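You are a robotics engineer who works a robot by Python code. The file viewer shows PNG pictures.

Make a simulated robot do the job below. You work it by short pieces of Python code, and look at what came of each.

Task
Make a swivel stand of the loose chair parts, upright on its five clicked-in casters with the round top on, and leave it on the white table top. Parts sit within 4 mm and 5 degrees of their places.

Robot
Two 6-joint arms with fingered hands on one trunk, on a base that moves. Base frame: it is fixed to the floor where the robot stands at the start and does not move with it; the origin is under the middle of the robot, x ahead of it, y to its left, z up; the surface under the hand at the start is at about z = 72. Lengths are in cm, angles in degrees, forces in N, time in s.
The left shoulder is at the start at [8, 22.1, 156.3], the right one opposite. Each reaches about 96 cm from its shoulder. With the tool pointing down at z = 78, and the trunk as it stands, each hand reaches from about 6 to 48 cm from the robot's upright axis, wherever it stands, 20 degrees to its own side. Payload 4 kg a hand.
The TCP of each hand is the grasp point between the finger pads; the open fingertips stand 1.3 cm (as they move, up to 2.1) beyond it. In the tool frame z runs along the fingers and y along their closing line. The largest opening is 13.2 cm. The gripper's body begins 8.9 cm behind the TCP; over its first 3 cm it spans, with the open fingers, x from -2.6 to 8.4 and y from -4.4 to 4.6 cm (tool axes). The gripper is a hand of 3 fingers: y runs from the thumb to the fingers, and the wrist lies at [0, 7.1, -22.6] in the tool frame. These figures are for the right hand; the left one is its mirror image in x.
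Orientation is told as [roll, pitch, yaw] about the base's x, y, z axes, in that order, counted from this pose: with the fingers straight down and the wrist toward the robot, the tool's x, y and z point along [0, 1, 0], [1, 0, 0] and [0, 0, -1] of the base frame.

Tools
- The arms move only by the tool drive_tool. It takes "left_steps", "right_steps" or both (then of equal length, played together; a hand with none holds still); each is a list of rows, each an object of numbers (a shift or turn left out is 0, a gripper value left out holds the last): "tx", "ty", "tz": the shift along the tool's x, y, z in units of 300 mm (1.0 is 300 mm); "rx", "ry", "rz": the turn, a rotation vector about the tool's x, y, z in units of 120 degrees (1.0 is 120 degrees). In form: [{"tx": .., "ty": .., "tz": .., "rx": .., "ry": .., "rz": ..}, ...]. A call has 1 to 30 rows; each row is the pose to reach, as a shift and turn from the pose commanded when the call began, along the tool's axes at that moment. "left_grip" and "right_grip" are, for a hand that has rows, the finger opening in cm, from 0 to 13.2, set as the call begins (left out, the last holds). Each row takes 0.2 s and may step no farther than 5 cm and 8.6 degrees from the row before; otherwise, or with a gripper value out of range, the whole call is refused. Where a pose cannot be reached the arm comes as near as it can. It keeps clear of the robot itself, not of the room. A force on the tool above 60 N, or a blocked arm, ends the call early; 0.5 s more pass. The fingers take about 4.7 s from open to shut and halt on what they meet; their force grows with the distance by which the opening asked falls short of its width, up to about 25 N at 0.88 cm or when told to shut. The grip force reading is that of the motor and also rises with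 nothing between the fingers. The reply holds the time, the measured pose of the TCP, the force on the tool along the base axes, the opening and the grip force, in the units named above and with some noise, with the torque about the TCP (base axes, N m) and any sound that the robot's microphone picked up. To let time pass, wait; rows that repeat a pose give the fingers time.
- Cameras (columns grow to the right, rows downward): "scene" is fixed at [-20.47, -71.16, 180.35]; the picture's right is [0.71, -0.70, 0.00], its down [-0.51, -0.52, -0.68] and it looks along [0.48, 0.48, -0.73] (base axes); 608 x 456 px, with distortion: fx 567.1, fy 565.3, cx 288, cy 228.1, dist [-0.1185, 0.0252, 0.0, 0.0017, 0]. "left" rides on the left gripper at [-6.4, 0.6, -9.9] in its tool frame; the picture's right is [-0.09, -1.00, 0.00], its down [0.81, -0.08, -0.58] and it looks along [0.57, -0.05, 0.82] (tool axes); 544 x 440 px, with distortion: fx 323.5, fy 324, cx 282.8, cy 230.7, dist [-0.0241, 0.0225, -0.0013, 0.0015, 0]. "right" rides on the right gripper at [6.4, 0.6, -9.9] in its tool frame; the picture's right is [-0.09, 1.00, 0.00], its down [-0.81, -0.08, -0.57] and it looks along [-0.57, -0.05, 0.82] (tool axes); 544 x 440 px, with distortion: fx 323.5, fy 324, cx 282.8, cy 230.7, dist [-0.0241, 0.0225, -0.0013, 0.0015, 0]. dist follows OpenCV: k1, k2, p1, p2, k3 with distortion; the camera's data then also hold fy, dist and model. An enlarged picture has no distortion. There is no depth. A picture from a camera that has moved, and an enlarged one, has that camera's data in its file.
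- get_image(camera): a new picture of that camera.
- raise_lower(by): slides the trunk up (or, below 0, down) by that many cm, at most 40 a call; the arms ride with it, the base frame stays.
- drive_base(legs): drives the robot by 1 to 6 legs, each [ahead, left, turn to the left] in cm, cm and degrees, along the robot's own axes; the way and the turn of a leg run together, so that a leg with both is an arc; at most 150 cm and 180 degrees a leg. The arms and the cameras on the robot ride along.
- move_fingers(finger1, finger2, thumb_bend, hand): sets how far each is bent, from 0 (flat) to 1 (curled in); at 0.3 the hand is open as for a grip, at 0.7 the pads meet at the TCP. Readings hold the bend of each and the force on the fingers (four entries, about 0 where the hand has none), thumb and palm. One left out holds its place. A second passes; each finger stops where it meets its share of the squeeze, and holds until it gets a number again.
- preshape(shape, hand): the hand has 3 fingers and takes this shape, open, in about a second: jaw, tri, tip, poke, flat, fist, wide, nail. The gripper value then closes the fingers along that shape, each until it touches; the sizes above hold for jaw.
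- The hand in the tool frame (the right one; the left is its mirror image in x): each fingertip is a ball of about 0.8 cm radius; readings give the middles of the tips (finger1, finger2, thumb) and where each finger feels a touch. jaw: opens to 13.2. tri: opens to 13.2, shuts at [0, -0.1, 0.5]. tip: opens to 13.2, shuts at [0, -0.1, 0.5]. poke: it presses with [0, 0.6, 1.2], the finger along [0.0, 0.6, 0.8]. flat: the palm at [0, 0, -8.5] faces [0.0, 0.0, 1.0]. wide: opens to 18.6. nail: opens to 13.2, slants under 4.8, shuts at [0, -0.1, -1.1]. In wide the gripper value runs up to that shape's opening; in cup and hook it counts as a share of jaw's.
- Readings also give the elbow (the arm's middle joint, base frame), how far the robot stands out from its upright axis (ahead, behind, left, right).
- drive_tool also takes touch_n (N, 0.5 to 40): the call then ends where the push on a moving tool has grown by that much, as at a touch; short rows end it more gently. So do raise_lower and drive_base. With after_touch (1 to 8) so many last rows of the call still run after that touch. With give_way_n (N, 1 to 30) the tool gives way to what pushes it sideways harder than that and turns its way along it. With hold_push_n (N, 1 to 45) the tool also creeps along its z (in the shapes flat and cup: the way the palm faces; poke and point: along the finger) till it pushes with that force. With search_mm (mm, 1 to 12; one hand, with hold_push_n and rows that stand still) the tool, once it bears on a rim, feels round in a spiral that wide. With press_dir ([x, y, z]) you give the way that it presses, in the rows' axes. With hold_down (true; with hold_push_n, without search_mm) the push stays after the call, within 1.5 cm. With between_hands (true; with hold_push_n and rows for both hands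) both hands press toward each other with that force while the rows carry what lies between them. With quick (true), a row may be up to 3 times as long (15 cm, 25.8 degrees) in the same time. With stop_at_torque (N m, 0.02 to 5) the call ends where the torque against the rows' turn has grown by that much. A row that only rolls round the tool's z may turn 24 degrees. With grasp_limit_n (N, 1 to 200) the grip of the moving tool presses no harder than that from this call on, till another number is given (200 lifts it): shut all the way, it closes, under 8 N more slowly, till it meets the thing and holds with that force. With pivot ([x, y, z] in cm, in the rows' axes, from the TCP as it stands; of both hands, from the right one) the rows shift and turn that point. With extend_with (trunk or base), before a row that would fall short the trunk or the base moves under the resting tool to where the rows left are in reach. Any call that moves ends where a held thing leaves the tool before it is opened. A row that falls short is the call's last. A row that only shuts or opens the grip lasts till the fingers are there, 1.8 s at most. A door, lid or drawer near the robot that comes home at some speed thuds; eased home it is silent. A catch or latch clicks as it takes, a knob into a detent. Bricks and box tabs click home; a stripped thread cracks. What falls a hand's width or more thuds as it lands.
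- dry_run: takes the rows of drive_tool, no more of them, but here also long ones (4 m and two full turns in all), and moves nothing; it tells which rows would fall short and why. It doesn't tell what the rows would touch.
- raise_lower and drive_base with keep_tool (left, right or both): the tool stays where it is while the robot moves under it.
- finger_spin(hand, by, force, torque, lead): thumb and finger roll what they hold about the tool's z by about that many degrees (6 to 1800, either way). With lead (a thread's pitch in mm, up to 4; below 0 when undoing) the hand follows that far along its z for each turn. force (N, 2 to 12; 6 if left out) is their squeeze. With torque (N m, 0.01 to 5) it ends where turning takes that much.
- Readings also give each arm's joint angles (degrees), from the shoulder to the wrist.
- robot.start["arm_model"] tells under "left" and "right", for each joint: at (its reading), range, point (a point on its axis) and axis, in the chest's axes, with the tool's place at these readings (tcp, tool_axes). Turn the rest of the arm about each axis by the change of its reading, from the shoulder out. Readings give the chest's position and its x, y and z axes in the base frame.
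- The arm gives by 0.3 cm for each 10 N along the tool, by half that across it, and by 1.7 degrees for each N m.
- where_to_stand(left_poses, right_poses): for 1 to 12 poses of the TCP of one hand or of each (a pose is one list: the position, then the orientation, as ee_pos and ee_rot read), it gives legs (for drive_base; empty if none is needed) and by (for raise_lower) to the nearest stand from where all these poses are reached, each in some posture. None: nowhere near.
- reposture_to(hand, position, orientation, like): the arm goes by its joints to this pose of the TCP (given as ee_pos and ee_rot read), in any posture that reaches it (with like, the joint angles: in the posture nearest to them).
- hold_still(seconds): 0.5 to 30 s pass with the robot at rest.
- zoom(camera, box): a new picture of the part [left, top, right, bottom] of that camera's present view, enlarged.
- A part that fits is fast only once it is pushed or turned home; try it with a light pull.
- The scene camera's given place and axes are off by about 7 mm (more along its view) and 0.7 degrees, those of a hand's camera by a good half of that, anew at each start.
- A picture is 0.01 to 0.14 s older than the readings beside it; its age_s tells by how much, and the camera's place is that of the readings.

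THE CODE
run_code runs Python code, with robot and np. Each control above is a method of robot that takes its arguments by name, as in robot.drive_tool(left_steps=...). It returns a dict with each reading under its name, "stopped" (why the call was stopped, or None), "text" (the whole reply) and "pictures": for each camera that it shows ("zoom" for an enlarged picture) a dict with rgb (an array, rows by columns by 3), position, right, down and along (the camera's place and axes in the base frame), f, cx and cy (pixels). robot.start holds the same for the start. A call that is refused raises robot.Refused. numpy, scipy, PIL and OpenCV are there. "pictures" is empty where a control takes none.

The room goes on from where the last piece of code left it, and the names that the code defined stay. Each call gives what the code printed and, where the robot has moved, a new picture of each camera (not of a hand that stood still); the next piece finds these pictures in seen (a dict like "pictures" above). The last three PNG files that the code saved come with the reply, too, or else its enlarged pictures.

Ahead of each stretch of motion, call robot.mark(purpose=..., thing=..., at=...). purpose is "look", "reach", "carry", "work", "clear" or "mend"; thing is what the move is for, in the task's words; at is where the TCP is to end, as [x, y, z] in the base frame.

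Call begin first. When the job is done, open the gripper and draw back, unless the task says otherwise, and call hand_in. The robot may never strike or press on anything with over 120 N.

Request:
begin()

```text
The code runs in /workdir/runs/start0.
t: 0.0
left_ee_pos: [60.53, 22.05, 101.51]
left_ee_rot: [0.0, -28.6, 0.0]
left_force: [0.5, -0.3, -0.1]
left_wrist_torque: [0.0, 0.0, 0.0]
left_gripper_width: 13.19
left_gripper_force: 0.0
left_shape: jaw
left_bend: [0.3, 0.3, 0.3]
left_finger forces: [0.0, 0.0, 0.0, 0.1, 0.0, 0.2]
left_fingertips: [[-1.2, 7.4, 0.52], [1.1, 7.42, 0.47], [-0.02, -7.52, 0.44]]
left_joint angles: [0.0, 15.0, 0.0, 87.6, 0.0, -113.8, 0.0]
left_elbow: [21.2, 22.02, 121.16]
right_ee_pos: [65.24, -26.32, 101.28]
right_ee_rot: [0.0, 0.1, 0.0]
right_force: [-0.9, -0.1, -0.1]
right_wrist_torque: [0.0, -0.01, -0.02]
right_gripper_width: 13.19
right_gripper_force: 0.0
right_shape: jaw
right_bend: [0.3, 0.3, 0.3]
right_finger forces: [0.0, 0.1, 0.0, 0.1, 0.0, 0.0]
right_fingertips: [[1.12, 7.42, 0.55], [-1.18, 7.38, 0.49], [-0.05, -7.51, 0.35]]
right_joint angles: [3.8, 51.7, 0.0, 24.3, -2.7, -115.8, -4.1]
right_elbow: [39.62, -24.15, 136.04]
trunk travel left (down, up): [-81.6, 2.4]
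robot x, y, heading: [-0.24, 0.0, -0.2]
stands out: [78.0, 29.0, 29.2, 30.5]
chest position: [0.48, -0.11, 156.34]
chest axes: [[1.0, 0.0, -0.0033], [0.0, 1.0, 0.0001], [0.0033, -0.0001, 1.0]]
at 0 s; pictures: scene, right, left
```

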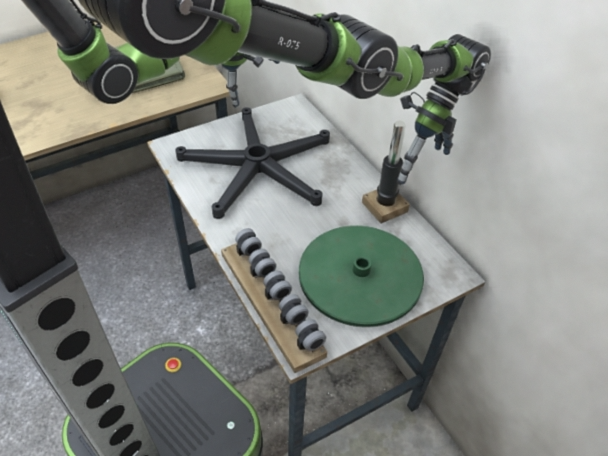

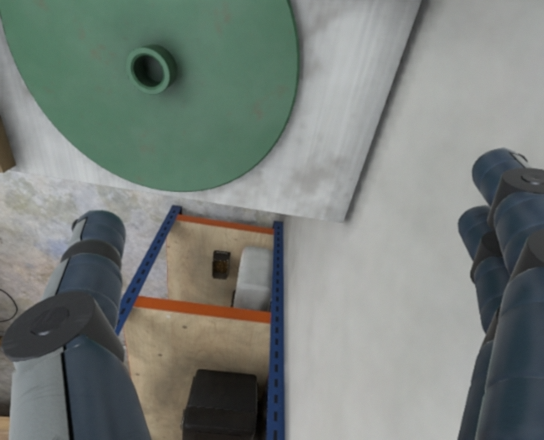

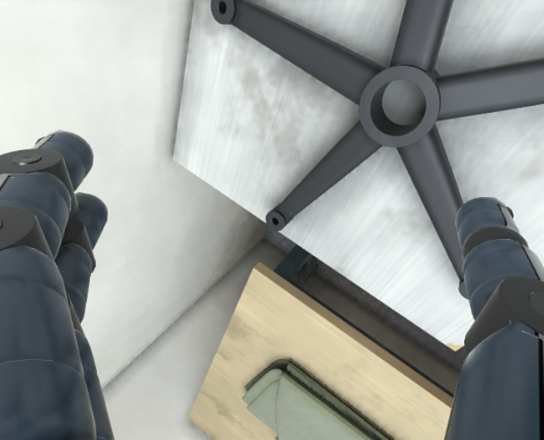

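```python
from PIL import Image
import json
print(robot.start.keys())
for k,v in robot.start['pictures'].items():
    print(k,{a:b for a,b in v.items() if a!='rgb'})
print(robot.start['arm_model'])
def Z(cam,box,name):
    r=robot.zoom(camera=cam,box=box)
    p=r['pictures']['zoom']
    Image.fromarray(p['rgb']).save(name+'.png')
    return p
z1=Z('scene',[165,95,345,230],'z1')
z2=Z('scene',[200,215,360,375],'z2')
z3=Z('scene',[330,110,450,230],'z3')
print({a:b for a,b in z1.items() if a!='rgb'}, z1['rgb'].shape)
```

```text
dict_keys(['stopped', 'text', 't', 'left_ee_pos', 'left_ee_rot', 'left_force', 'left_wrist_torque', 'left_gripper_width', 'left_gripper_force', 'left_shape', 'left_bend', 'left_finger forces', 'left_fingertips', 'left_joint angles', 'left_elbow', 'right_ee_pos', 'right_ee_rot', 'right_force', 'right_wrist_torque', 'right_gripper_width', 'right_gripper_force', 'right_shape', 'right_bend', 'right_finger forces', 'right_fingertips', 'right_joint angles', 'right_elbow', 'trunk travel left (down, up)', 'robot x, y, heading', 'stands out', 'chest position', 'chest axes', 'pictures', 'arm_model'])
scene {'position': array([-20.47, -71.16, 180.35]), 'right': array([ 0.7108, -0.7034,  0.    ]), 'down': array([-0.5148, -0.5202, -0.6815]), 'along': array([ 0.4794,  0.4844, -0.7318]), 'f': 567.1, 'cx': 288.0, 'cy': 228.1, 'fy': 565.3, 'dist': array([-0.1185,  0.0252,  0.    ,  0.0017,  0.    ]), 'model': 'radial', 'age_s': 0.036}
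right {'position': array([ 65.81, -19.95, 111.18]), 'right': array([ 0.9957, -0.0931, -0.001 ]), 'down': array([-0.0757, -0.8155,  0.5738]), 'along': array([-0.0544, -0.5714, -0.8189]), 'f': 323.5, 'cx': 282.8, 'cy': 230.7, 'fy': 324.0, 'dist': array([-0.0241,  0.0225, -0.0013,  0.0015,  0.    ]), 'model': 'radial', 'age_s': 0.038}
left {'position': array([ 56.32,  15.65, 110.4 ]), 'right': array([-0.874 , -0.0945, -0.4766]), 'down': array([-0.3431,  0.8145,  0.4679]), 'along': array([ 0.3439,  0.5725, -0.7443]), 'f': 323.5, 'cx': 282.8, 'cy': 230.7, 'fy': 324.0, 'dist': array([-0.0241,  0.0225, -0.0013,  0.0015,  0.    ]), 'model': 'radial', 'age_s': 0.032}
{'left': {'at': [0.0, 15.02, 0.0, 87.59, 0.0, -113.83, 0.0], 'range': [[-107.0, 107.0], [-66.0, 124.0], [0.0, 0.0], [2.0, 147.0], [-164.0, 164.0], [-115.0, 115.0], [-172.0, 172.0]], 'point': [[7.44, 22.1, 10.4], [7.48, 22.1, 0.04], [10.43, 22.1, -10.82], [20.98, 22.1, -35.15], [32.49, 22.1, -36.43], [55.17, 22.1, -31.28], [53.83, 22.1, -38.15]], 'axis': [[-0.0033, 0.0001, 1.0], [0.0, -1.0, 0.0001], [0.0, 0.0, 0.0], [0.0, -1.0, 0.0001], [-0.9751, 0.0, -0.2216], [0.0, -1.0, 0.0001], [0.1913, 0.0001, 0.9815]], 'slides': [False, False, False, False, False, False, False], 'tcp': [59.91, 22.1, -54.44], 'tool_axes': [[0.0, 1.0, -0.0001], [0.8749, 0.0, 0.4844], [0.4844, -0.0001, -0.8749]]}, 'right': {'at': [3.78, 51.69, 0.0, 24.34, -2.68, -115.83, -4.07], 'range': [[-107.0, 107.0], [-66.0, 124.0], [0.0, 0.0], [2.0, 147.0], [-164.0, 164.0], [-115.0, 115.0], [-172.0, 172.0]], 'point': [[7.44, -22.06, 10.4], [7.48, -22.06, 0.04], [16.31, -22.65, -6.9], [39.25, -24.16, -20.12], [48.96, -24.8, -26.41], [71.49, -26.29, -31.95], [67.02, -26.29, -37.34]], 'axis': [[0.0033, -0.0001, -1.0], [-0.0659, -0.9978, -0.0001], [0.0, 0.0, 0.0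], [-0.0659, -0.9978, -0.0001], [0.9691, -0.0639, -0.2383], [-0.0546, -0.9975, 0.0454], [-0.6388, 0.0, -0.7694]], 'slides': [False, False, False, False, False, False, False], 'tcp': [64.54, -26.29, -54.55], 'tool_axes': [[0.0, 1.0, 0.0], [1.0, 0.0, 0.0052], [0.0052, 0.0, -1.0]]}}
{'position': array([-20.47, -71.16, 180.35]), 'right': array([ 0.7108, -0.7034,  0.    ]), 'down': array([-0.5148, -0.5202, -0.6815]), 'along': array([ 0.4794,  0.4844, -0.7318]), 'f': 1879.1, 'cx': 415.4, 'cy': 448.1, 'age_s': 0.036} (454, 608, 3)
at 0 s; pictures: z1.png, z2.png, z3.png
```

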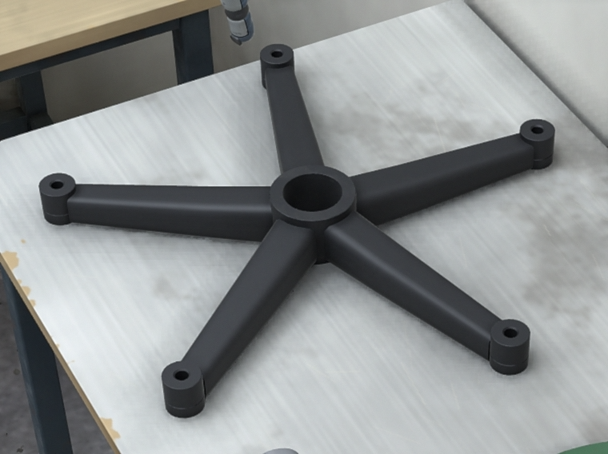

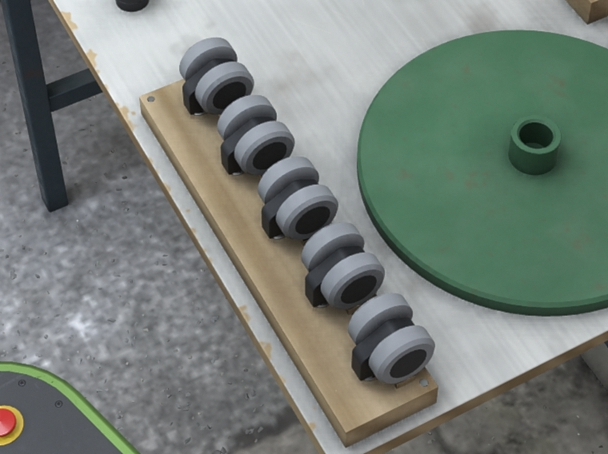

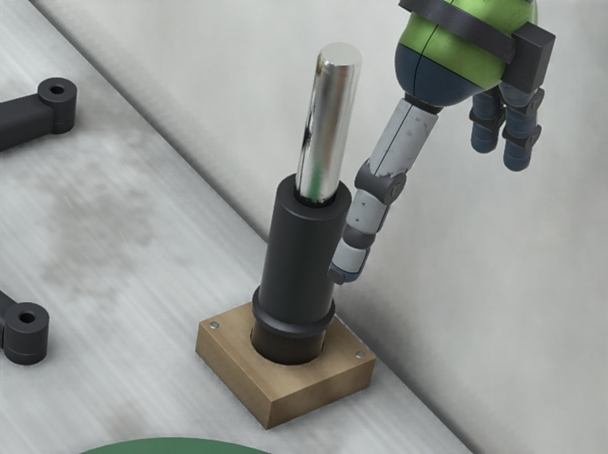

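```python
z4=Z('scene',[225,222,305,302],'z4')
z5=Z('scene',[265,285,345,365],'z5')
z6=Z('scene',[220,125,300,185],'z6')
```

```text
at 0 s; pictures: z4.png, z5.png, z6.png
```

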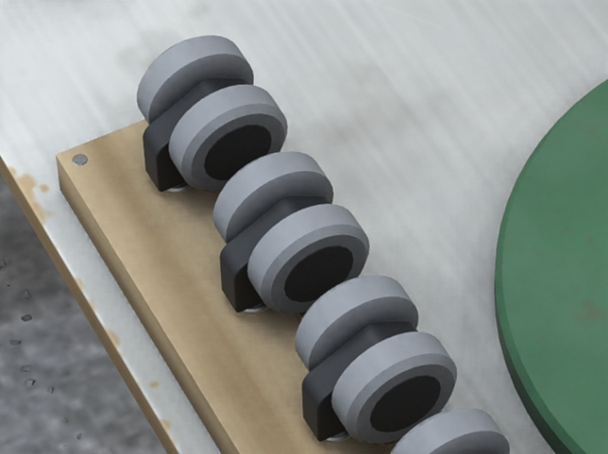

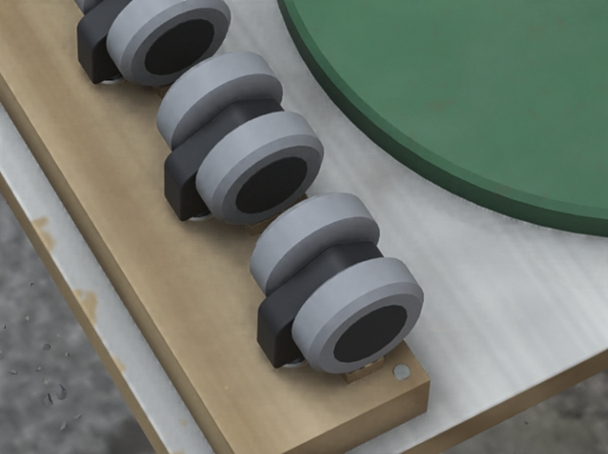

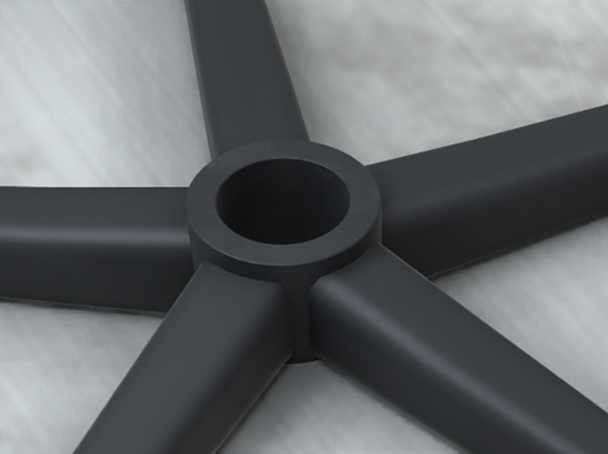

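```python
z7=Z('left',[320,30,480,180],'z7')
z8=Z('left',[180,0,544,300],'z8')
z9=Z('right',[0,0,320,240],'z9')
```

```text
at 0 s; pictures: z7.png, z8.png, z9.png
```

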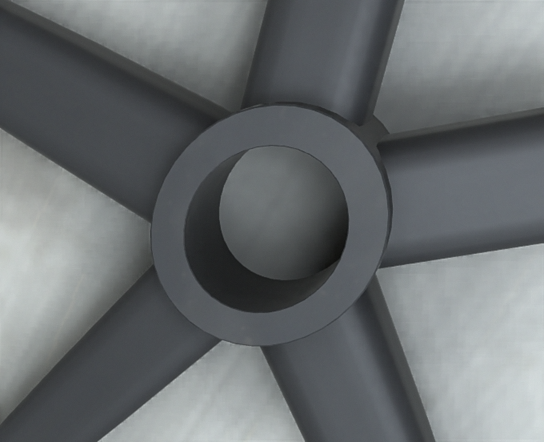

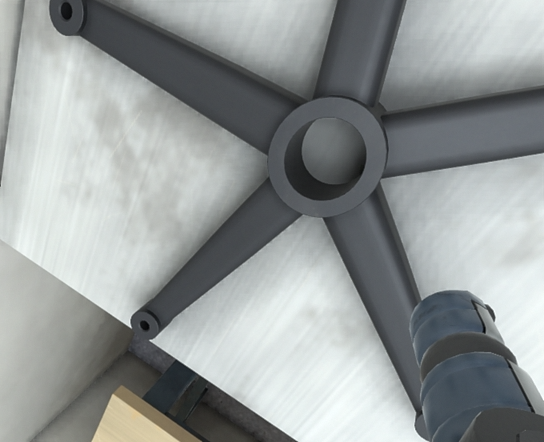

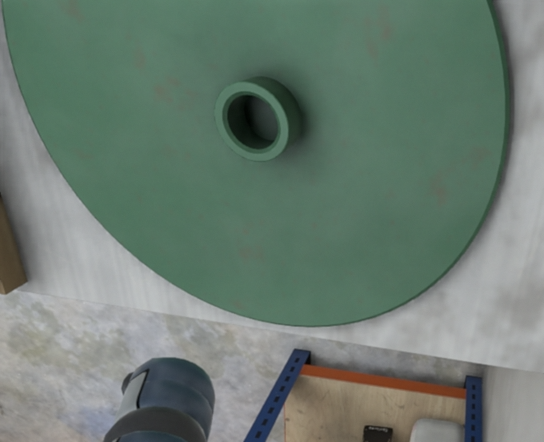

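```python
import cv2
from scipy.spatial.transform import Rotation as Rot
from scipy.optimize import least_squares
np.set_printoptions(precision=2,suppress=True)
def ray(p,u,v):
    if 'dist' in p and p.get('dist') is not None:
        K=np.array([[p['f'],0,p['cx']],[0,p.get('fy',p['f']),p['cy']],[0,0,1.]])
        x,y=cv2.undistortPoints(np.array([[[u,v]]],float),K,np.array(p['dist'],float))[0,0]
    else:
        x=(u-p['cx'])/p['f'];y=(v-p['cy'])/p.get('fy',p['f'])
    d=x*np.array(p['right'])+y*np.array(p['down'])+np.array(p['along'])
    return np.array(p['position'],float),d/np.linalg.norm(d)
def atz(p,u,v,z):
    o,d=ray(p,u,v);return o+d*(z-o[2])/d[2]
def proj(p,X):
    X=np.atleast_2d(np.array(X,float))-p['position']
    x=X@p['right']/(X@p['along']);y=X@p['down']/(X@p['along'])
    if 'dist' in p and p.get('dist') is not None:
        k1,k2,p1,p2,k3=p['dist'];r2=x*x+y*y
        s=1+k1*r2+k2*r2**2+k3*r2**3
        x,y=x*s+2*p1*x*y+p2*(r2+2*x*x),y*s+p1*(r2+2*y*y)+2*p2*x*y
    return np.c_[p['f']*x+p['cx'],p.get('fy',p['f'])*y+p['cy']]
def tri(*obs):
    A=np.zeros((3,3));b=np.zeros(3);rs=[]
    for p,u,v in obs:
        o,d=ray(p,u,v);M=np.eye(3)-np.outer(d,d);A+=M;b+=M@o;rs.append((o,M))
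    X=np.linalg.solve(A,b)
    return X,[round(float(np.linalg.norm(M@(X-o))),2) for o,M in rs]
S=robot.start['pictures']
print('hub top',tri((z6,283,201),(z7,266,229)))
print('sock far-left',tri((z1,277,54),(z8,145,326)))
print('sock far-right',tri((z1,538,130),(z8,66,11)))
print('top socket',tri((z2,535,132),(z9,252,121)))
print('table corner far left',tri((S['scene'],301,94),(S['left'],173,160)))
print('table corner far right',tri((S['scene'],485,282),(S['right'],345,221)))
for uv in [(301,94),(485,282),(290,379),(148,142)]:print('tbl',atz(S['scene'],*uv,72))
for z in (75,76,77,78):
  print(z,[atz(z1,*uv,z)[:2] for uv in [(277,54),(538,130),(510,332),(181,375),(57,185)]])
```

```text
hub top (array([60.64, 22.49, 79.21]), [0.44, 0.44])
sock far-left (array([71.65, 39.17, 79.21]), [0.52, 0.52])
sock far-right (array([81.47, 16.52, 77.67]), [0.12, 0.12])
top socket (array([ 52.12, -23.42,  77.13]), [0.54, 0.54])
table corner far left (array([92.21, 36.9 , 76.43]), [0.2, 0.2])
table corner far right (array([ 72.06, -46.02,  72.2 ]), [0.31, 0.31])
tbl [97.33 41.65 72.  ]
tbl [ 71.88 -45.84  72.  ]
tbl [ 20.16 -30.68  72.  ]
tbl [45.41 56.77 72.  ]
75 [array([75.25, 44.29]), array([84.28, 18.83]), array([63.08,  2.33]), array([40.89, 17.32]), array([48.38, 43.3 ])]
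76 [array([74.34, 43.19]), array([83.29, 17.98]), array([62.29,  1.63]), array([40.3 , 16.48]), array([47.73, 42.21])]
77 [array([73.43, 42.1 ]), array([82.29, 17.12]), array([61.5 ,  0.94]), array([39.72, 15.64]), array([47.07, 41.12])]
78 [array([72.52, 41.  ]), array([81.3 , 16.27]), array([60.7 ,  0.24]), array([39.14, 14.8 ]), array([46.42, 40.04])]
at 0 s; pictures: none, as the robot has not moved
```

```python
za=Z('scene',[290,178,342,217],'za')
zb=Z('scene',[335,247,389,287],'zb')
zc=Z('scene',[285,310,339,352],'zc')
```

```text
at 0 s; pictures: za.png, zb.png, zc.png
```

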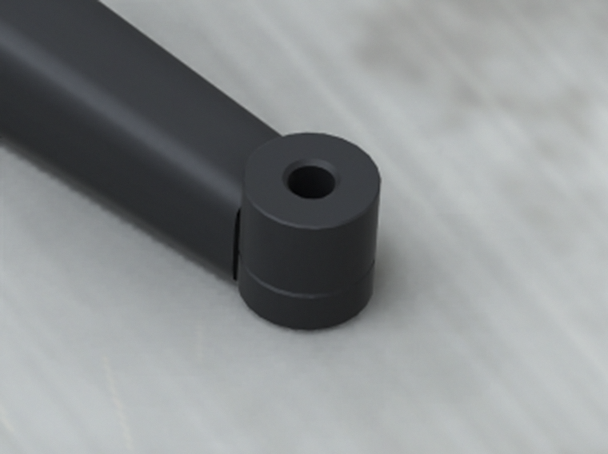

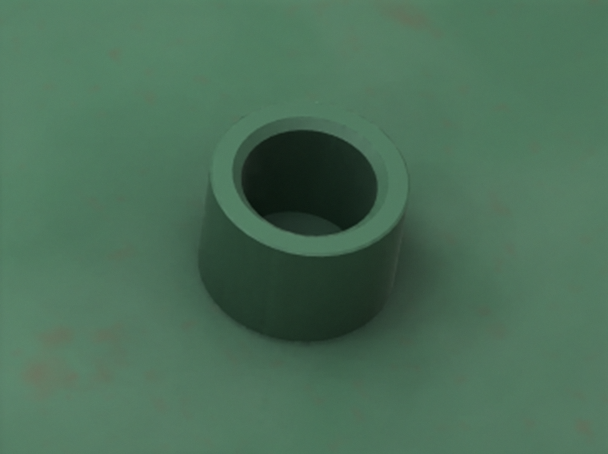

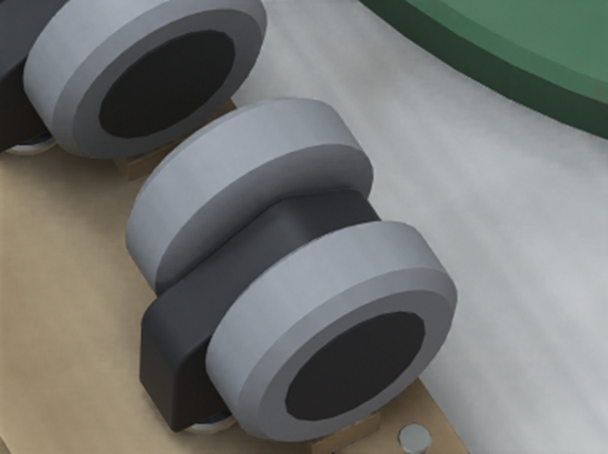

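```python
def vheight(p,uvb,uvt,zb):
    B=atz(p,*uvb,zb);o,d=ray(p,*uvt)
    t=((B-o)[:2]@d[:2])/(d[:2]@d[:2]);return B,o+d*t
def wid(p,u1,u2,v,z): return np.linalg.norm(atz(p,u1,v,z)-atz(p,u2,v,z))
print('tip',vheight(za,(306,280),(312,180),72),wid(za,243,381,180,76.2),wid(za,288,336,182,76),wid(za,283,341,180,76.2))
print('hub',vheight(z6,(285,364),(284,265),72),wid(z6,187,381,201,78.5),wid(z6,216,351,201,78.5))
print('boss',vheight(zb,(298,342),(307,256),73.5),wid(zb,210,409,180,76.5),wid(zb,242,378,182,76.3),wid(zb,232,388,180,76.5))
print('board',vheight(z5,(427,411),(430,379),72))
print('board corners',[atz(z2,*uv,75) for uv in [(140,98),(347,432),(438,387)]])
print('disc edge',vheight(z2,(520,315),(521,298),72))
print('block',vheight(z3,(268,429),(271,400),72))
zd=Z('scene',[355,165,425,225],'zd')
ze=Z('scene',[365,115,435,175],'ze')
zf=Z('scene',[290,215,440,335],'zf')
```

```text
tip (array([62.85,  2.09, 72.  ]), array([62.86,  2.07, 75.24])) 3.165199844298795 1.1027222213907915 1.330301383835735
hub (array([59.5 , 22.22, 72.  ]), array([59.62, 22.11, 76.93])) 7.293418237328831 5.075316814636021
boss (array([ 50.68, -24.21,  73.5 ]), array([ 50.64, -24.13,  76.39])) 4.210045595979253 2.8819579733322223 3.300337251119416
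board (array([ 29.49, -32.62,  72.  ]), array([ 29.48, -32.62,  74.36]))
board corners [array([31.77,  4.89, 75.  ]), array([ 21.63, -30.72,  75.  ]), array([ 29.16, -32.88,  75.  ])]
disc edge (array([ 40.07, -31.99,  72.  ]), array([ 40.  , -31.87,  74.39]))
block (array([ 69.21, -15.5 ,  72.  ]), array([ 69.13, -15.38,  74.91]))
at 0 s; pictures: zd.png, ze.png, zf.png
```

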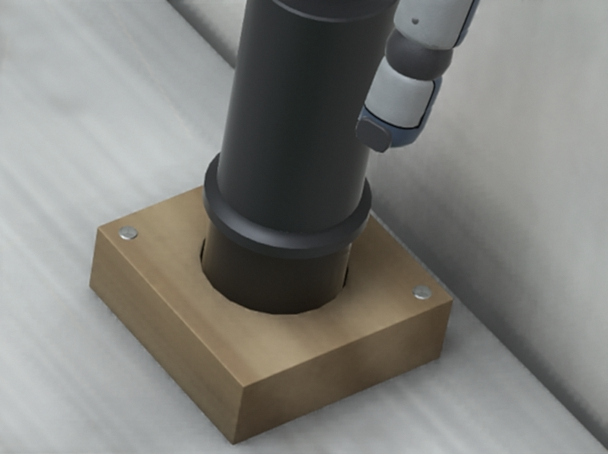

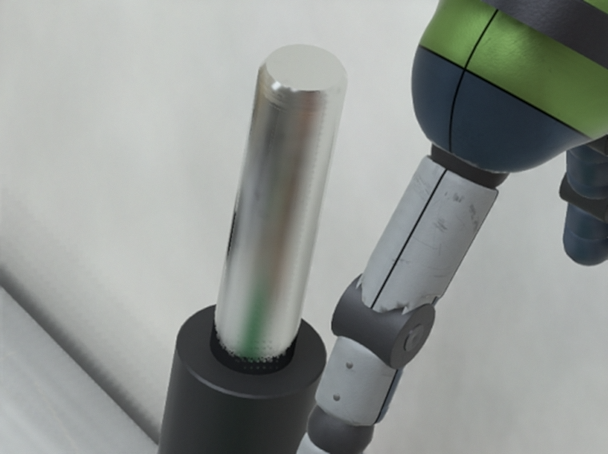

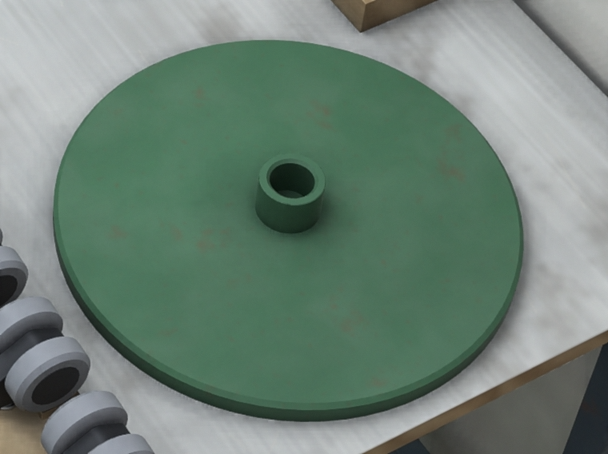

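```python
AM=robot.start['arm_model']
R0=np.array([[0,1,0],[1,0,0],[0,0,-1.]]).T
def RPY(r): return Rot.from_euler('xyz',r,degrees=True).as_matrix()@R0
def toRPY(R): return Rot.from_matrix(R@R0.T).as_euler('xyz',degrees=True)
def rotv(a,deg):
    a=np.array(a,float);return Rot.from_rotvec(a/np.linalg.norm(a)*np.radians(deg)).as_matrix()
JI=[0,1,3,4,5,6]
def rodr(a,t):
    K=np.array([[0,-a[2],a[1]],[a[2],0,-a[0]],[-a[1],a[0],0]]);return np.eye(3)+np.sin(t)*K+(1-np.cos(t))*K@K
for h in AM:
    m=AM[h];m['P']=np.array(m['point']);m['A']=np.array([np.array(a)/max(np.linalg.norm(a),1e-9) for a in m['axis']])
    m['RT']=Rot.from_matrix(np.array(m['tool_axes']).T).as_matrix();m['lo']=np.array(m['range'])[:,0];m['hi']=np.array(m['range'])[:,1]
def chest_of(r): return np.array(r['chest position'],float),Rot.from_matrix(np.array(r['chest axes']).T).as_matrix()
def fk(h,q,ch):
    m=AM[h];R=ch[1].copy();t=ch[0].copy();pts=[];axs=[]
    for i in JI:
        pts.append(R@m['P'][i]+t);axs.append(R@m['A'][i])
        Ri=rodr(m['A'][i],np.radians(q[i]-m['at'][i]));t=t+R@(m['P'][i]-Ri@m['P'][i]);R=R@Ri
    return R@np.array(m['tcp'])+t,R@m['RT'],np.array(pts),np.array(axs)
def ik(h,p,R,q0,ch,it=60,clip=True):
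    q=np.array(q0,float);m=AM[h]
    for k in range(it):
        P,Rr,pts,axs=fk(h,q,ch)
        e=np.r_[p-P,20*Rot.from_matrix(R@Rr.T).as_rotvec()]
        if np.linalg.norm(e)<0.01:break
        J=np.vstack([np.cross(axs,P-pts).T,20*axs.T])
        dq=np.degrees(np.linalg.solve(J.T@J+0.3*np.eye(6),J.T@e));s=np.abs(dq).max()
        if s>20:dq*=20/s
        q[JI]+=dq
        if clip:q=np.clip(q,m['lo'],m['hi'])
    return q,np.linalg.norm(e)
def margin(h,q): m=AM[h];return np.minimum(q-m['lo'],m['hi']-q)[JI].min()
def ik_all(h,p,R,ch):
    out=[]
    for s in ([0,20,0,70,0,-70,0],[0,20,0,70,90,-70,90],[0,20,0,70,-90,-70,-90],[0,20,0,70,0,70,0],[0,20,0,70,0,-70,170]):
        q,e=ik(h,np.array(p,float),R,s,ch,clip=False)
        if e<0.05:
            q=(q+180)%360-180
            if q[3]<0 or abs(q[0])>120: continue
            q2=q.copy();q2[4]+=180;q2[5]*=-1;q2[6]+=180;q2=(q2+180)%360-180
            return sorted([q,q2],key=lambda a:a[5])
    return out
st=robot.start;ch0=chest_of(st)
for h in ('left','right'):
    P,R,pts,_=fk(h,st[h+'_joint angles'],ch0);print(h,P,toRPY(R),st[h+'_ee_pos'],pts[2],pts[4])
from PIL import ImageDraw
def circ(c,n,r,N=72):
    n=np.array(n,float);n/=np.linalg.norm(n);a=np.cross(n,[1,0,0] if abs(n[0])<.9 else [0,1,0]);a/=np.linalg.norm(a);b=np.cross(n,a)
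    t=np.linspace(0,2*np.pi,N);return np.array(c)+r*(np.outer(np.cos(t),a)+np.outer(np.sin(t),b))
def overlay(p,curves,name,sc=2,gamma=1.0):
    im=Image.fromarray((255*(p['rgb']/255.)**gamma).astype(np.uint8));im=im.resize((im.width*sc,im.height*sc),Image.BICUBIC);d=ImageDraw.Draw(im)
    for c in curves:
        uv=(proj(p,c)+.5)*sc-.5
        if len(uv)==1:u,v=uv[0];d.line([u-5,v,u+5,v],fill='red');d.line([u,v-5,u,v+5],fill='red')
        else:d.line([tuple(x) for x in uv],fill='red')
    im.save(name+'.png')
def onplane(p,u,v,c,n):
    o,d=ray(p,u,v);return o+d*((np.array(c)-o)@n)/(d@n)
az=np.radians(74.1);a=np.array([np.cos(az),np.sin(az),0]);e=np.array([a[1],-a[0],0]);ez=np.array([0,0,1.])
F=atz(zc,355,366,77.6);C=F+2.4*a
loc=lambda X:np.array([(X-C)@e,(X-C)@a,(X-C)[2]])
print(C)
for nm,uv,s in [('face top near',(174,360),-.8),('face bot near',(177,431),-.8),('face top far',(142,315),.8),('face bot far',(141,378),.8),('peak far',(290,197),.8),('far2',(360,192),.8)]:
    print(nm,loc(onplane(zc,*uv,C+s*a,a)))
overlay(zc,[circ(C+s*a,a,r) for s,r in [(-2.4,1.5),(-2.35,2.0),(-2.1,2.3),(-.9,2.3),(.9,2.3),(2.1,2.3)]],'o1',gamma=.7)
```

```text
left [ 60.21  22.   101.7 ] [  0.  -28.8  -0. ] [60.53, 22.05, 101.51] [ 21.33  21.99 121.12] [ 55.53  21.99 124.87]
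right [ 64.83 -26.42 101.56] [ 0.01 -0.11  0.01] [65.24, -26.32, 101.28] [ 39.67 -24.28 136.09] [ 71.86 -26.42 124.14]
[ 28.45 -28.63  77.6 ]
face top near [-3.17 -0.8   0.42]
face bot near [-3.05 -0.8  -2.32]
face top far [-2.97  0.8  -0.36]
face bot far [-2.96  0.8  -2.72]
peak far [0.36 0.8  1.38]
far2 [2.01 0.8  0.33]
at 0 s; pictures: o1.png
```

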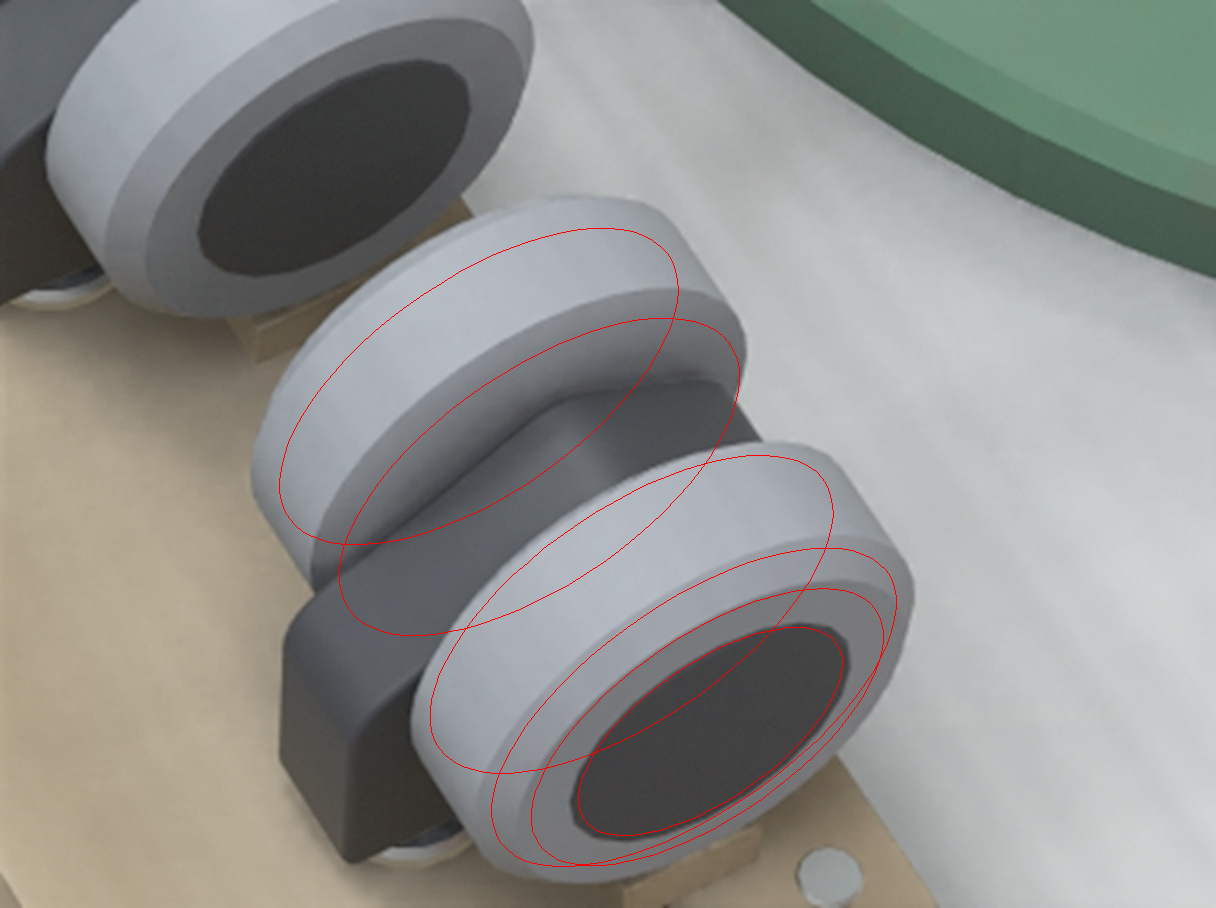

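```python
sc=S['scene']
T0=np.array([32.8,13,0]);U=e.copy();V=a.copy()
uv=lambda X:np.array([(X-T0)@U,(X-T0)@V,X[2]])
XY=lambda u,v,z:T0+u*U+v*V+z*ez
for z in (20,25,30,35):print(z,[atz(sc,*p,z)[:2] for p in [(150,347),(190,347),(250,400),(260,440),(65,425)]])
print('legs',uv(atz(sc,191,288,0)),uv(atz(sc,413,408,0)))
B=atz(zd,275,262,74.9);print('col',B,uv(B))
for nm,p,q in [('collar',zd,(288,190)),('tube top',ze,(251,348)),('rod top',ze,(304,68))]:
    o,d=ray(p,*q);t=((B-o)[:2]@d[:2])/(d[:2]@d[:2]);print(nm,o+d*t)
zg=Z('scene',[40,230,440,456],'zg')
zh=Z('scene',[0,0,300,225],'zh')
zi=Z('left',[0,100,140,300],'zi')
```

```text
20 [array([15.05, 28.87]), array([24.53, 19.72]), array([25.97, -7.78]), array([ 19.49, -19.17]), array([-19.83,  24.56])]
25 [array([13.94, 25.75]), array([23.13, 16.88]), array([24.52, -9.75]), array([ 18.25, -20.8 ]), array([-19.85,  21.57])]
30 [array([12.83, 22.63]), array([21.73, 14.05]), array([ 23.07, -11.73]), array([ 17.  , -22.42]), array([-19.87,  18.59])]
35 [array([11.73, 19.51]), array([20.32, 11.22]), array([ 21.63, -13.71]), array([ 15.76, -24.04]), array([-19.89,  15.6 ])]
legs [ 3.22 41.62  0.  ] [ 49.55 -42.2   -0.  ]
col [ 74.7 -12.4  74.9] [ 47.25 -12.95  74.9 ]
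collar [ 74.7  -12.41  78.41]
tube top [ 74.72 -12.45  88.43]
rod top [ 74.78 -12.53  99.97]
at 0 s; pictures: zg.png, zh.png, zi.png
```

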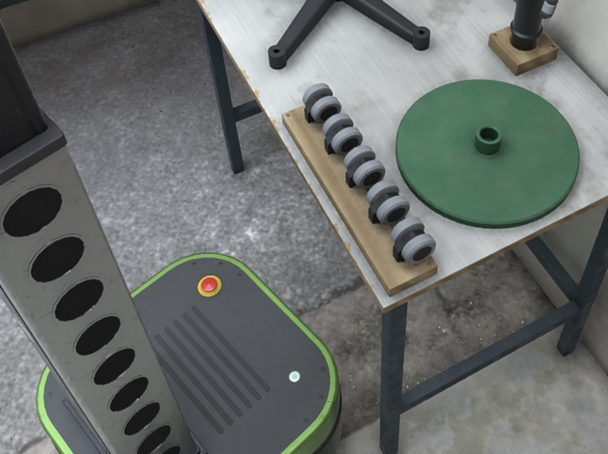

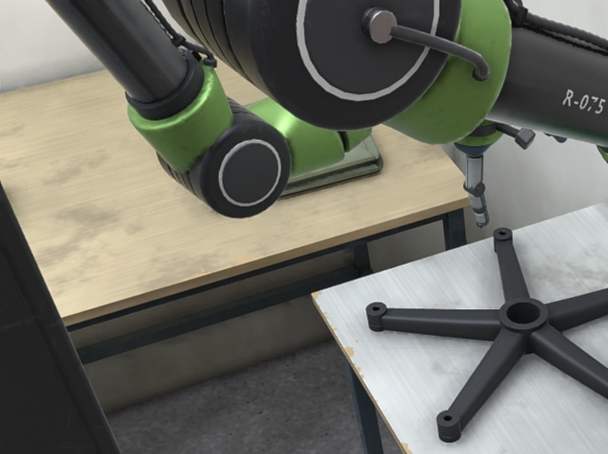

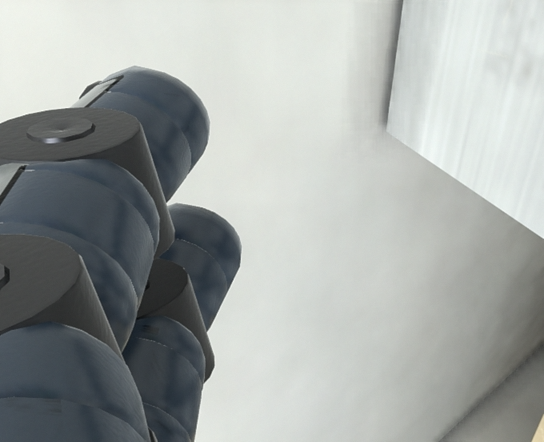

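```python
HD=-15.9
def stand(u,v,z,hd=HD):
    R=rotv(ez,hd);return XY(u,v,z)+R@np.array([0.7,0,0]),R
def down(psi): return RPY([0,0,psi+HD])
socks=[(47.7,19.4),(32,41.4),(6.3,33),(31.9,-2.3),(6.5,6)]
for sd in [(-17,-10,142),(-19,-10,140)]:
    ch=stand(*sd);print('stand',sd,ch[0])
    for v in (-41.2,-27,-12.5):
        for z in (77,87):
            s=ik_all('left',XY(7,v,z),down(0),ch)
            print(' caster',v,z,[(q.round(0),round(margin('left',q))) for q in s[:1]], uv(fk('left',s[0],ch)[2][2]) if s else None)
    for su,sv in socks:
        print(' sock',su,sv)
        for psi in (0,30,60,90,120):
            s=ik_all('left',XY(su,sv,79),down(psi),ch);s2=ik_all('left',XY(su,sv,86),down(psi),ch)
            if s and s2:print('    ',psi,s[0].round(0),round(margin('left',s[0])),round(margin('left',s2[0])))
```

```text
stand (-17, -10, 142) [ 14.38   7.85 142.  ]
 caster -41.2 77 [(array([-67.,  44.,   0.,  21.,  37., -84.,  57.]), 19)] [  2.53 -14.29 117.64]
 caster -41.2 87 [(array([ -67.,   33.,    0.,   58.,   38., -105.,   73.]), 10)] [  0.59  -9.7  112.76]
 caster -27 77 [(array([ -60.,   12.,    0.,   73.,   35., -105.,   63.]), 10)] [ -2.93   2.18 106.16]
 caster -27 87 [(array([ -60.,   11.,    0.,   91.,   39., -119.,   74.]), -4)] [ -3.15   2.57 106.02]
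 caster -12.5 77 [(array([ -47.,   -7.,    0.,   95.,   31., -114.,   54.]), 1)] [ -9.07  12.5  104.35]
 caster -12.5 87 [(array([ -47.,   -7.,    0.,  111.,   37., -128.,   65.]), -13)] [ -9.03  12.46 104.35]
 sock 47.7 19.4
     90 [ 14.  40.   0.  32.  39. -85.  68.] 30 17
     120 [ 14.  29.   0.  51.  40. -72.  96.] 43 32
 sock 32 41.4
     0 [  32.   33.    0.   45.  -21. -112.  -33.] 3 -10
     30 [  35.   36.    0.   39.   -4. -115.   -5.] 0 -15
     60 [  39.   34.    0.   42.   15. -114.   23.] 1 -13
     90 [  42.   29.    0.   51.   30. -107.   50.] 8 -3
     120 [ 44.  22.   0.  62.  39. -94.  76.] 21 11
 sock 6.3 33
     0 [  43.  -12.    0.  103.  -30. -119.  -52.] -4 -14
     30 [  49.   -9.    0.  100.  -16. -129.  -25.] -14 -25
     60 [  56.   -8.    0.  100.    4. -131.    6.] -16 -28
     90 [  62.  -10.    0.  101.   22. -126.   36.] -11 -22
     120 [  67.  -13.    0.  104.   34. -114.   61.] 1 -8
 sock 31.9 -2.3
     0 [ -17.   19.    0.   66.   13. -124.   20.] -9 -21
     30 [ -13.   16.    0.   71.   29. -115.   49.] 0 -11
     60 [ -11.   11.    0.   78.   38. -102.   74.] 13 4
     90 [-10.   5.   0.  85.  40. -84.  98.] 31 22
     120 [-13.  -0.   0.  91.  31. -65. 126.] 46 40
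 sock 6.5 6
     0 [ -15.  -23.    0.  112.   12. -127.   19.] -12 -24
     30 [  -7.  -25.    0.  113.   26. -119.   43.] -4 -14
     60 [   0.  -29.    0.  116.   35. -106.   64.] 9 0
     90 [  4. -35.   0. 118.  40. -88.  83.] 27 16
     120 [  0. -40.   0. 121.  38. -64. 108.] 26 14
stand (-19, -10, 140) [ 12.46   8.4  140.  ]
 caster -41.2 77 [(array([-65.,  42.,   0.,  28.,  36., -90.,  59.]), 25)] [  1.02 -13.21 114.74]
 caster -41.2 87 [(array([ -65.,   35.,    0.,   59.,   38., -108.,   73.]), 7)] [ -0.43 -10.04 111.36]
 caster -27 77 [(array([ -58.,   13.,    0.,   75.,   35., -109.,   63.]), 6)] [ -4.16   1.77 104.41]
 caster -27 87 [(array([ -58.,   13.,    0.,   92.,   40., -122.,   74.]), -7)] [ -4.14   1.74 104.42]
 caster -12.5 77 [(array([ -45.,   -5.,    0.,   96.,   31., -119.,   53.]), -4)] [-10.26  11.66 102.36]
 caster -12.5 87 [(array([ -45.,   -4.,    0.,  112.,   38., -132.,   65.]), -17)] [ -9.8   11.21 102.37]
 sock 47.7 19.4
     90 [ 14.  44.   0.  27.  39. -84.  68.] 25 17
     120 [ 14.  32.   0.  49.  40. -73.  97.] 42 32
 sock 32 41.4
     0 [  30.   36.    0.   43.  -21. -113.  -33.] 2 -11
     30 [  34.   39.    0.   37.   -3. -116.   -4.] -1 -16
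     60 [  37.   37.    0.   41.   16. -115.   24.] 0 -14
     90 [  40.   31.    0.   51.   31. -108.   52.] 7 -4
     120 [ 42.  24.   0.  62.  39. -95.  78.] 20 11
 sock 6.3 33
     0 [  41.  -10.    0.  104.  -30. -123.  -51.] -8 -18
     30 [  47.   -7.    0.  102.  -15. -133.  -23.] -18 -29
     60 [  53.   -6.    0.  101.    6. -135.   10.] -20 -31
     90 [  59.   -8.    0.  103.   25. -128.   41.] -13 -23
     120 [  64.  -12.    0.  107.   36. -115.   66.] 0 -9
 sock 31.9 -2.3
     0 [ -16.   22.    0.   65.   13. -126.   20.] -11 -22
     30 [ -13.   19.    0.   70.   29. -118.   50.] -3 -13
     60 [ -10.   14.    0.   77.   39. -104.   75.] 11 2
     90 [-10.   8.   0.  85.  39. -86. 100.] 29 20
     120 [-12.   3.   0.  91.  31. -68. 127.] 45 37
 sock 6.5 6
     0 [ -14.  -20.    0.  113.   12. -132.   19.] -17 -28
     30 [  -6.  -23.    0.  115.   27. -123.   45.] -8 -19
     60 [   0.  -27.    0.  118.   36. -110.   67.] 5 -4
     90 [  3. -32.   0. 121.  40. -91.  87.] 24 14
     120 [  0. -38.   0. 123.  37. -68. 111.] 24 12
at 0 s; pictures: none, as the robot has not moved
```

```python
def lean(psi,t): return RPY([0,-t,psi+HD])
for sd in [(-18,-9,140),(-20,-10,139)]:
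    ch=stand(*sd);print('stand',sd,ch[0])
    for v in (-41.2,-27,-12.5):
        for z in (77,86):
            s=ik_all('left',XY(7,v,z),lean(0,20),ch)
            print(' caster',v,z,[(q.round(0),round(margin('left',q))) for q in s[:1]], uv(fk('left',s[0],ch)[2][2]) if s else None)
    for su,sv in socks:
        print(' sock',su,sv)
        for psi in (-30,0,30,60):
            s=ik_all('left',XY(su,sv,78)+1.7*rotv(ez,psi)@U,lean(psi,20),ch);s2=ik_all('left',XY(su,sv,84)+1.7*rotv(ez,psi)@U,lean(psi,20),ch)
            if s and s2:print('    ',psi,s[0].round(0),round(margin('left',s[0])),round(margin('left',s2[0])))
def frame(z,y):
    z=np.array(z,float);z/=np.linalg.norm(z);y=np.array(y,float);y-=z*(y@z);y/=np.linalg.norm(y);return np.c_[np.cross(y,z),y,z]
ch=stand(-19,-10,139)
for pos in [(15,-62,92),(20,-60,95)]:
  for nm,R in [('xdown',frame(V-ez*1.0,-U)),('yup',frame(V-ez*.5,ez)),('ydown',frame(V-ez*.6,-ez)),('ydown2',frame(V*.7+U*.7-ez*.5,-ez)),('yup2',frame(V*.7+U*.7-ez*.5,ez))]:
    print(pos,nm,[(q.round(0),round(margin('right',q))) for q in ik_all('right',XY(*pos),R,ch)],uv(T0+R@[-.57,-.05,.82]))
```

```text
stand (-18, -9, 140) [ 13.7    9.08 140.  ]
 caster -41.2 77 [(array([-74.,  33.,   0.,  46.,  19., -85.,  71.]), 30)] [ -3.2   -9.59 110.68]
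 caster -41.2 86 [(array([ -74.,   30.,    0.,   66.,   20., -102.,   77.]), 13)] [ -3.6   -8.14 109.53]
 caster -27 77 [(array([-69.,   8.,   0.,  84.,  19., -99.,  70.]), 16)] [ -6.53   4.95 103.39]
 caster -27 86 [(array([ -69.,    8.,    0.,   98.,   20., -113.,   76.]), 2)] [ -6.36   4.55 103.49]
 caster -12.5 77 [(array([ -59.,  -12.,    0.,  105.,   18., -103.,   61.]), 12)] [-11.97  16.82 102.6 ]
 caster -12.5 86 [(array([ -59.,  -11.,    0.,  120.,   19., -118.,   66.]), -3)] [-11.62  16.23 102.52]
 sock 47.7 19.4
     -30 [  6.  37.   0.  41. -12. -94. -35.] 21 8
     0 [  6.  37.   0.  40.  -2. -98.  -6.] 17 5
     30 [  7.  37.   0.  40.   8. -96.  23.] 19 6
     60 [  7.  37.   0.  41.  16. -90.  52.] 25 12
 sock 32 41.4
     -30 [ 34.  20.   0.  68. -18. -97. -64.] 18 8
     0 [  34.   21.    0.   67.  -11. -105.  -35.] 10 0
     30 [  34.   21.    0.   67.   -2. -108.   -4.] 7 -4
     60 [  34.   21.    0.   67.    9. -106.   27.] 9 -1
 sock 6.3 33
     -30 [ 50. -19.   0. 113. -20. -97. -82.] 18 9
     0 [  50.  -19.    0.  112.  -16. -106.  -53.] 9 -1
     30 [  51.  -18.    0.  112.   -8. -112.  -22.] 3 -7
     60 [  51.  -18.    0.  112.    3. -113.    9.] 2 -8
 sock 31.9 -2.3
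     -30 [ -20.   11.    0.   82.   -3. -112.  -10.] 3 -7
     0 [ -20.   11.    0.   82.    7. -111.   22.] 4 -6
     30 [ -20.   10.    0.   82.   16. -105.   52.] 10 0
     60 [-20.  10.   0.  83.  20. -96.  81.] 19 10
 sock 6.5 6
     -30 [ -24.  -31.    0.  120.   -2. -109.   -6.] 6 -4
     0 [ -23.  -31.    0.  120.    8. -108.   24.] 7 -2
     30 [ -22.  -31.    0.  120.   16. -101.   54.] 14 4
     60 [-22. -31.   0. 120.  20. -92.  82.] 23 14
stand (-20, -10, 139) [ 11.5    8.67 139.  ]
 caster -41.2 77 [(array([-72.,  31.,   0.,  51.,  19., -89.,  70.]), 26)] [ -4.57  -9.53 109.03]
 caster -41.2 86 [(array([ -72.,   29.,    0.,   69.,   20., -104.,   76.]), 11)] [ -4.88  -8.56 108.29]
 caster -27 77 [(array([ -66.,    7.,    0.,   86.,   19., -101.,   68.]), 14)] [ -8.2    4.33 102.34]
 caster -27 86 [(array([ -66.,    8.,    0.,  100.,   20., -115.,   73.]), 0)] [ -7.9    3.69 102.51]
 caster -12.5 77 [(array([ -54.,  -12.,    0.,  107.,   17., -106.,   57.]), 9)] [-14.1   15.46 101.57]
 caster -12.5 86 [(array([ -54.,  -11.,    0.,  121.,   19., -121.,   63.]), -6)] [-13.55  14.67 101.48]
 sock 47.7 19.4
     -30 [  7.  43.   0.  31. -12. -91. -35.] 24 10
     0 [  7.  44.   0.  30.  -2. -94.  -7.] 21 7
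     30 [  7.  44.   0.  30.   8. -93.  22.] 22 8
     60 [  7.  43.   0.  32.  16. -88.  50.] 27 14
 sock 32 41.4
     -30 [ 33.  24.   0.  64. -18. -97. -64.] 18 8
     0 [  33.   25.    0.   63.  -11. -105.  -35.] 10 0
     30 [  34.   25.    0.   63.   -1. -108.   -4.] 7 -3
     60 [  34.   25.    0.   63.    9. -106.   27.] 9 -1
 sock 6.3 33
     -30 [  48.  -16.    0.  112.  -20. -100.  -81.] 15 6
     0 [  48.  -16.    0.  111.  -16. -109.  -52.] 6 -4
     30 [  49.  -15.    0.  111.   -7. -115.  -21.] 0 -10
     60 [  49.  -15.    0.  111.    4. -116.   12.] -1 -11
 sock 31.9 -2.3
     -30 [ -18.   13.    0.   80.   -4. -113.  -13.] 2 -8
     0 [ -18.   13.    0.   80.    7. -112.   20.] 3 -7
     30 [ -18.   13.    0.   81.   15. -107.   50.] 8 -1
     60 [-18.  12.   0.  81.  20. -98.  79.] 17 8
 sock 6.5 6
     -30 [ -19.  -28.    0.  120.   -4. -112.  -12.] 3 -7
     0 [ -18.  -28.    0.  120.    7. -111.   19.] 4 -6
     30 [ -17.  -29.    0.  120.   15. -105.   49.] 10 0
     60 [-17. -29.   0. 121.  20. -96.  78.] 19 9
(15, -62, 92) xdown [(array([  68.,   18.,    0.,   84.,   59., -111.,  148.]), 4), (array([  68.,   18.,    0.,   84., -121.,  111.,  -32.]), 4)] [ 0.05  0.98 -0.18]
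(15, -62, 92) yup [(array([  61.,   25.,    0.,   74.,   13., -120., -147.]), -5), (array([  61.,   25.,    0.,   74., -167.,  120.,   33.]), -5)] [ 0.57  0.71 -0.41]
(15, -62, 92) ydown [(array([  64.,   47.,    0.,   17.,   60., -150.,   52.]), -35), (array([  64.,   47.,    0.,   17., -120.,  150., -128.]), -35)] [-0.57  0.73 -0.38]
(15, -62, 92) ydown2 [(array([  79.,   16.,    0.,   67.,  101., -124.,   90.]), -9), (array([ 79.,  16.,   0.,  67., -79., 124., -90.]), -9)] [ 0.13  0.94 -0.33]
(15, -62, 92) yup2 [(array([  72.,   10.,    0.,   96.,   23., -115., -109.]), 0), (array([  72.,   10.,    0.,   96., -157.,  115.,   71.]), 0)] [ 0.9   0.1  -0.41]
(20, -60, 95) xdown [(array([  62.,   19.,    0.,   87.,   60., -109.,  155.]), 6), (array([  62.,   19.,    0.,   87., -120.,  109.,  -25.]), 6)] [ 0.05  0.98 -0.18]
(20, -60, 95) yup [(array([  56.,   27.,    0.,   76.,   15., -122., -140.]), -7), (array([  56.,   27.,    0.,   76., -165.,  122.,   40.]), -7)] [ 0.57  0.71 -0.41]
(20, -60, 95) ydown [(array([  59.,   41.,    0.,   33.,   81., -149.,   75.]), -34), (array([  59.,   41.,    0.,   33.,  -99.,  149., -105.]), -34)] [-0.57  0.73 -0.38]
(20, -60, 95) ydown2 [(array([  72.,   14.,    0.,   75.,  104., -117.,   95.]), -2), (array([ 72.,  14.,   0.,  75., -76., 117., -85.]), -2)] [ 0.13  0.94 -0.33]
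(20, -60, 95) yup2 [(array([  65.,   11.,    0.,  100.,   24., -117., -100.]), -2), (array([  65.,   11.,    0.,  100., -156.,  117.,   80.]), -2)] [ 0.9   0.1  -0.41]
at 0 s; pictures: none, as the robot has not moved
```

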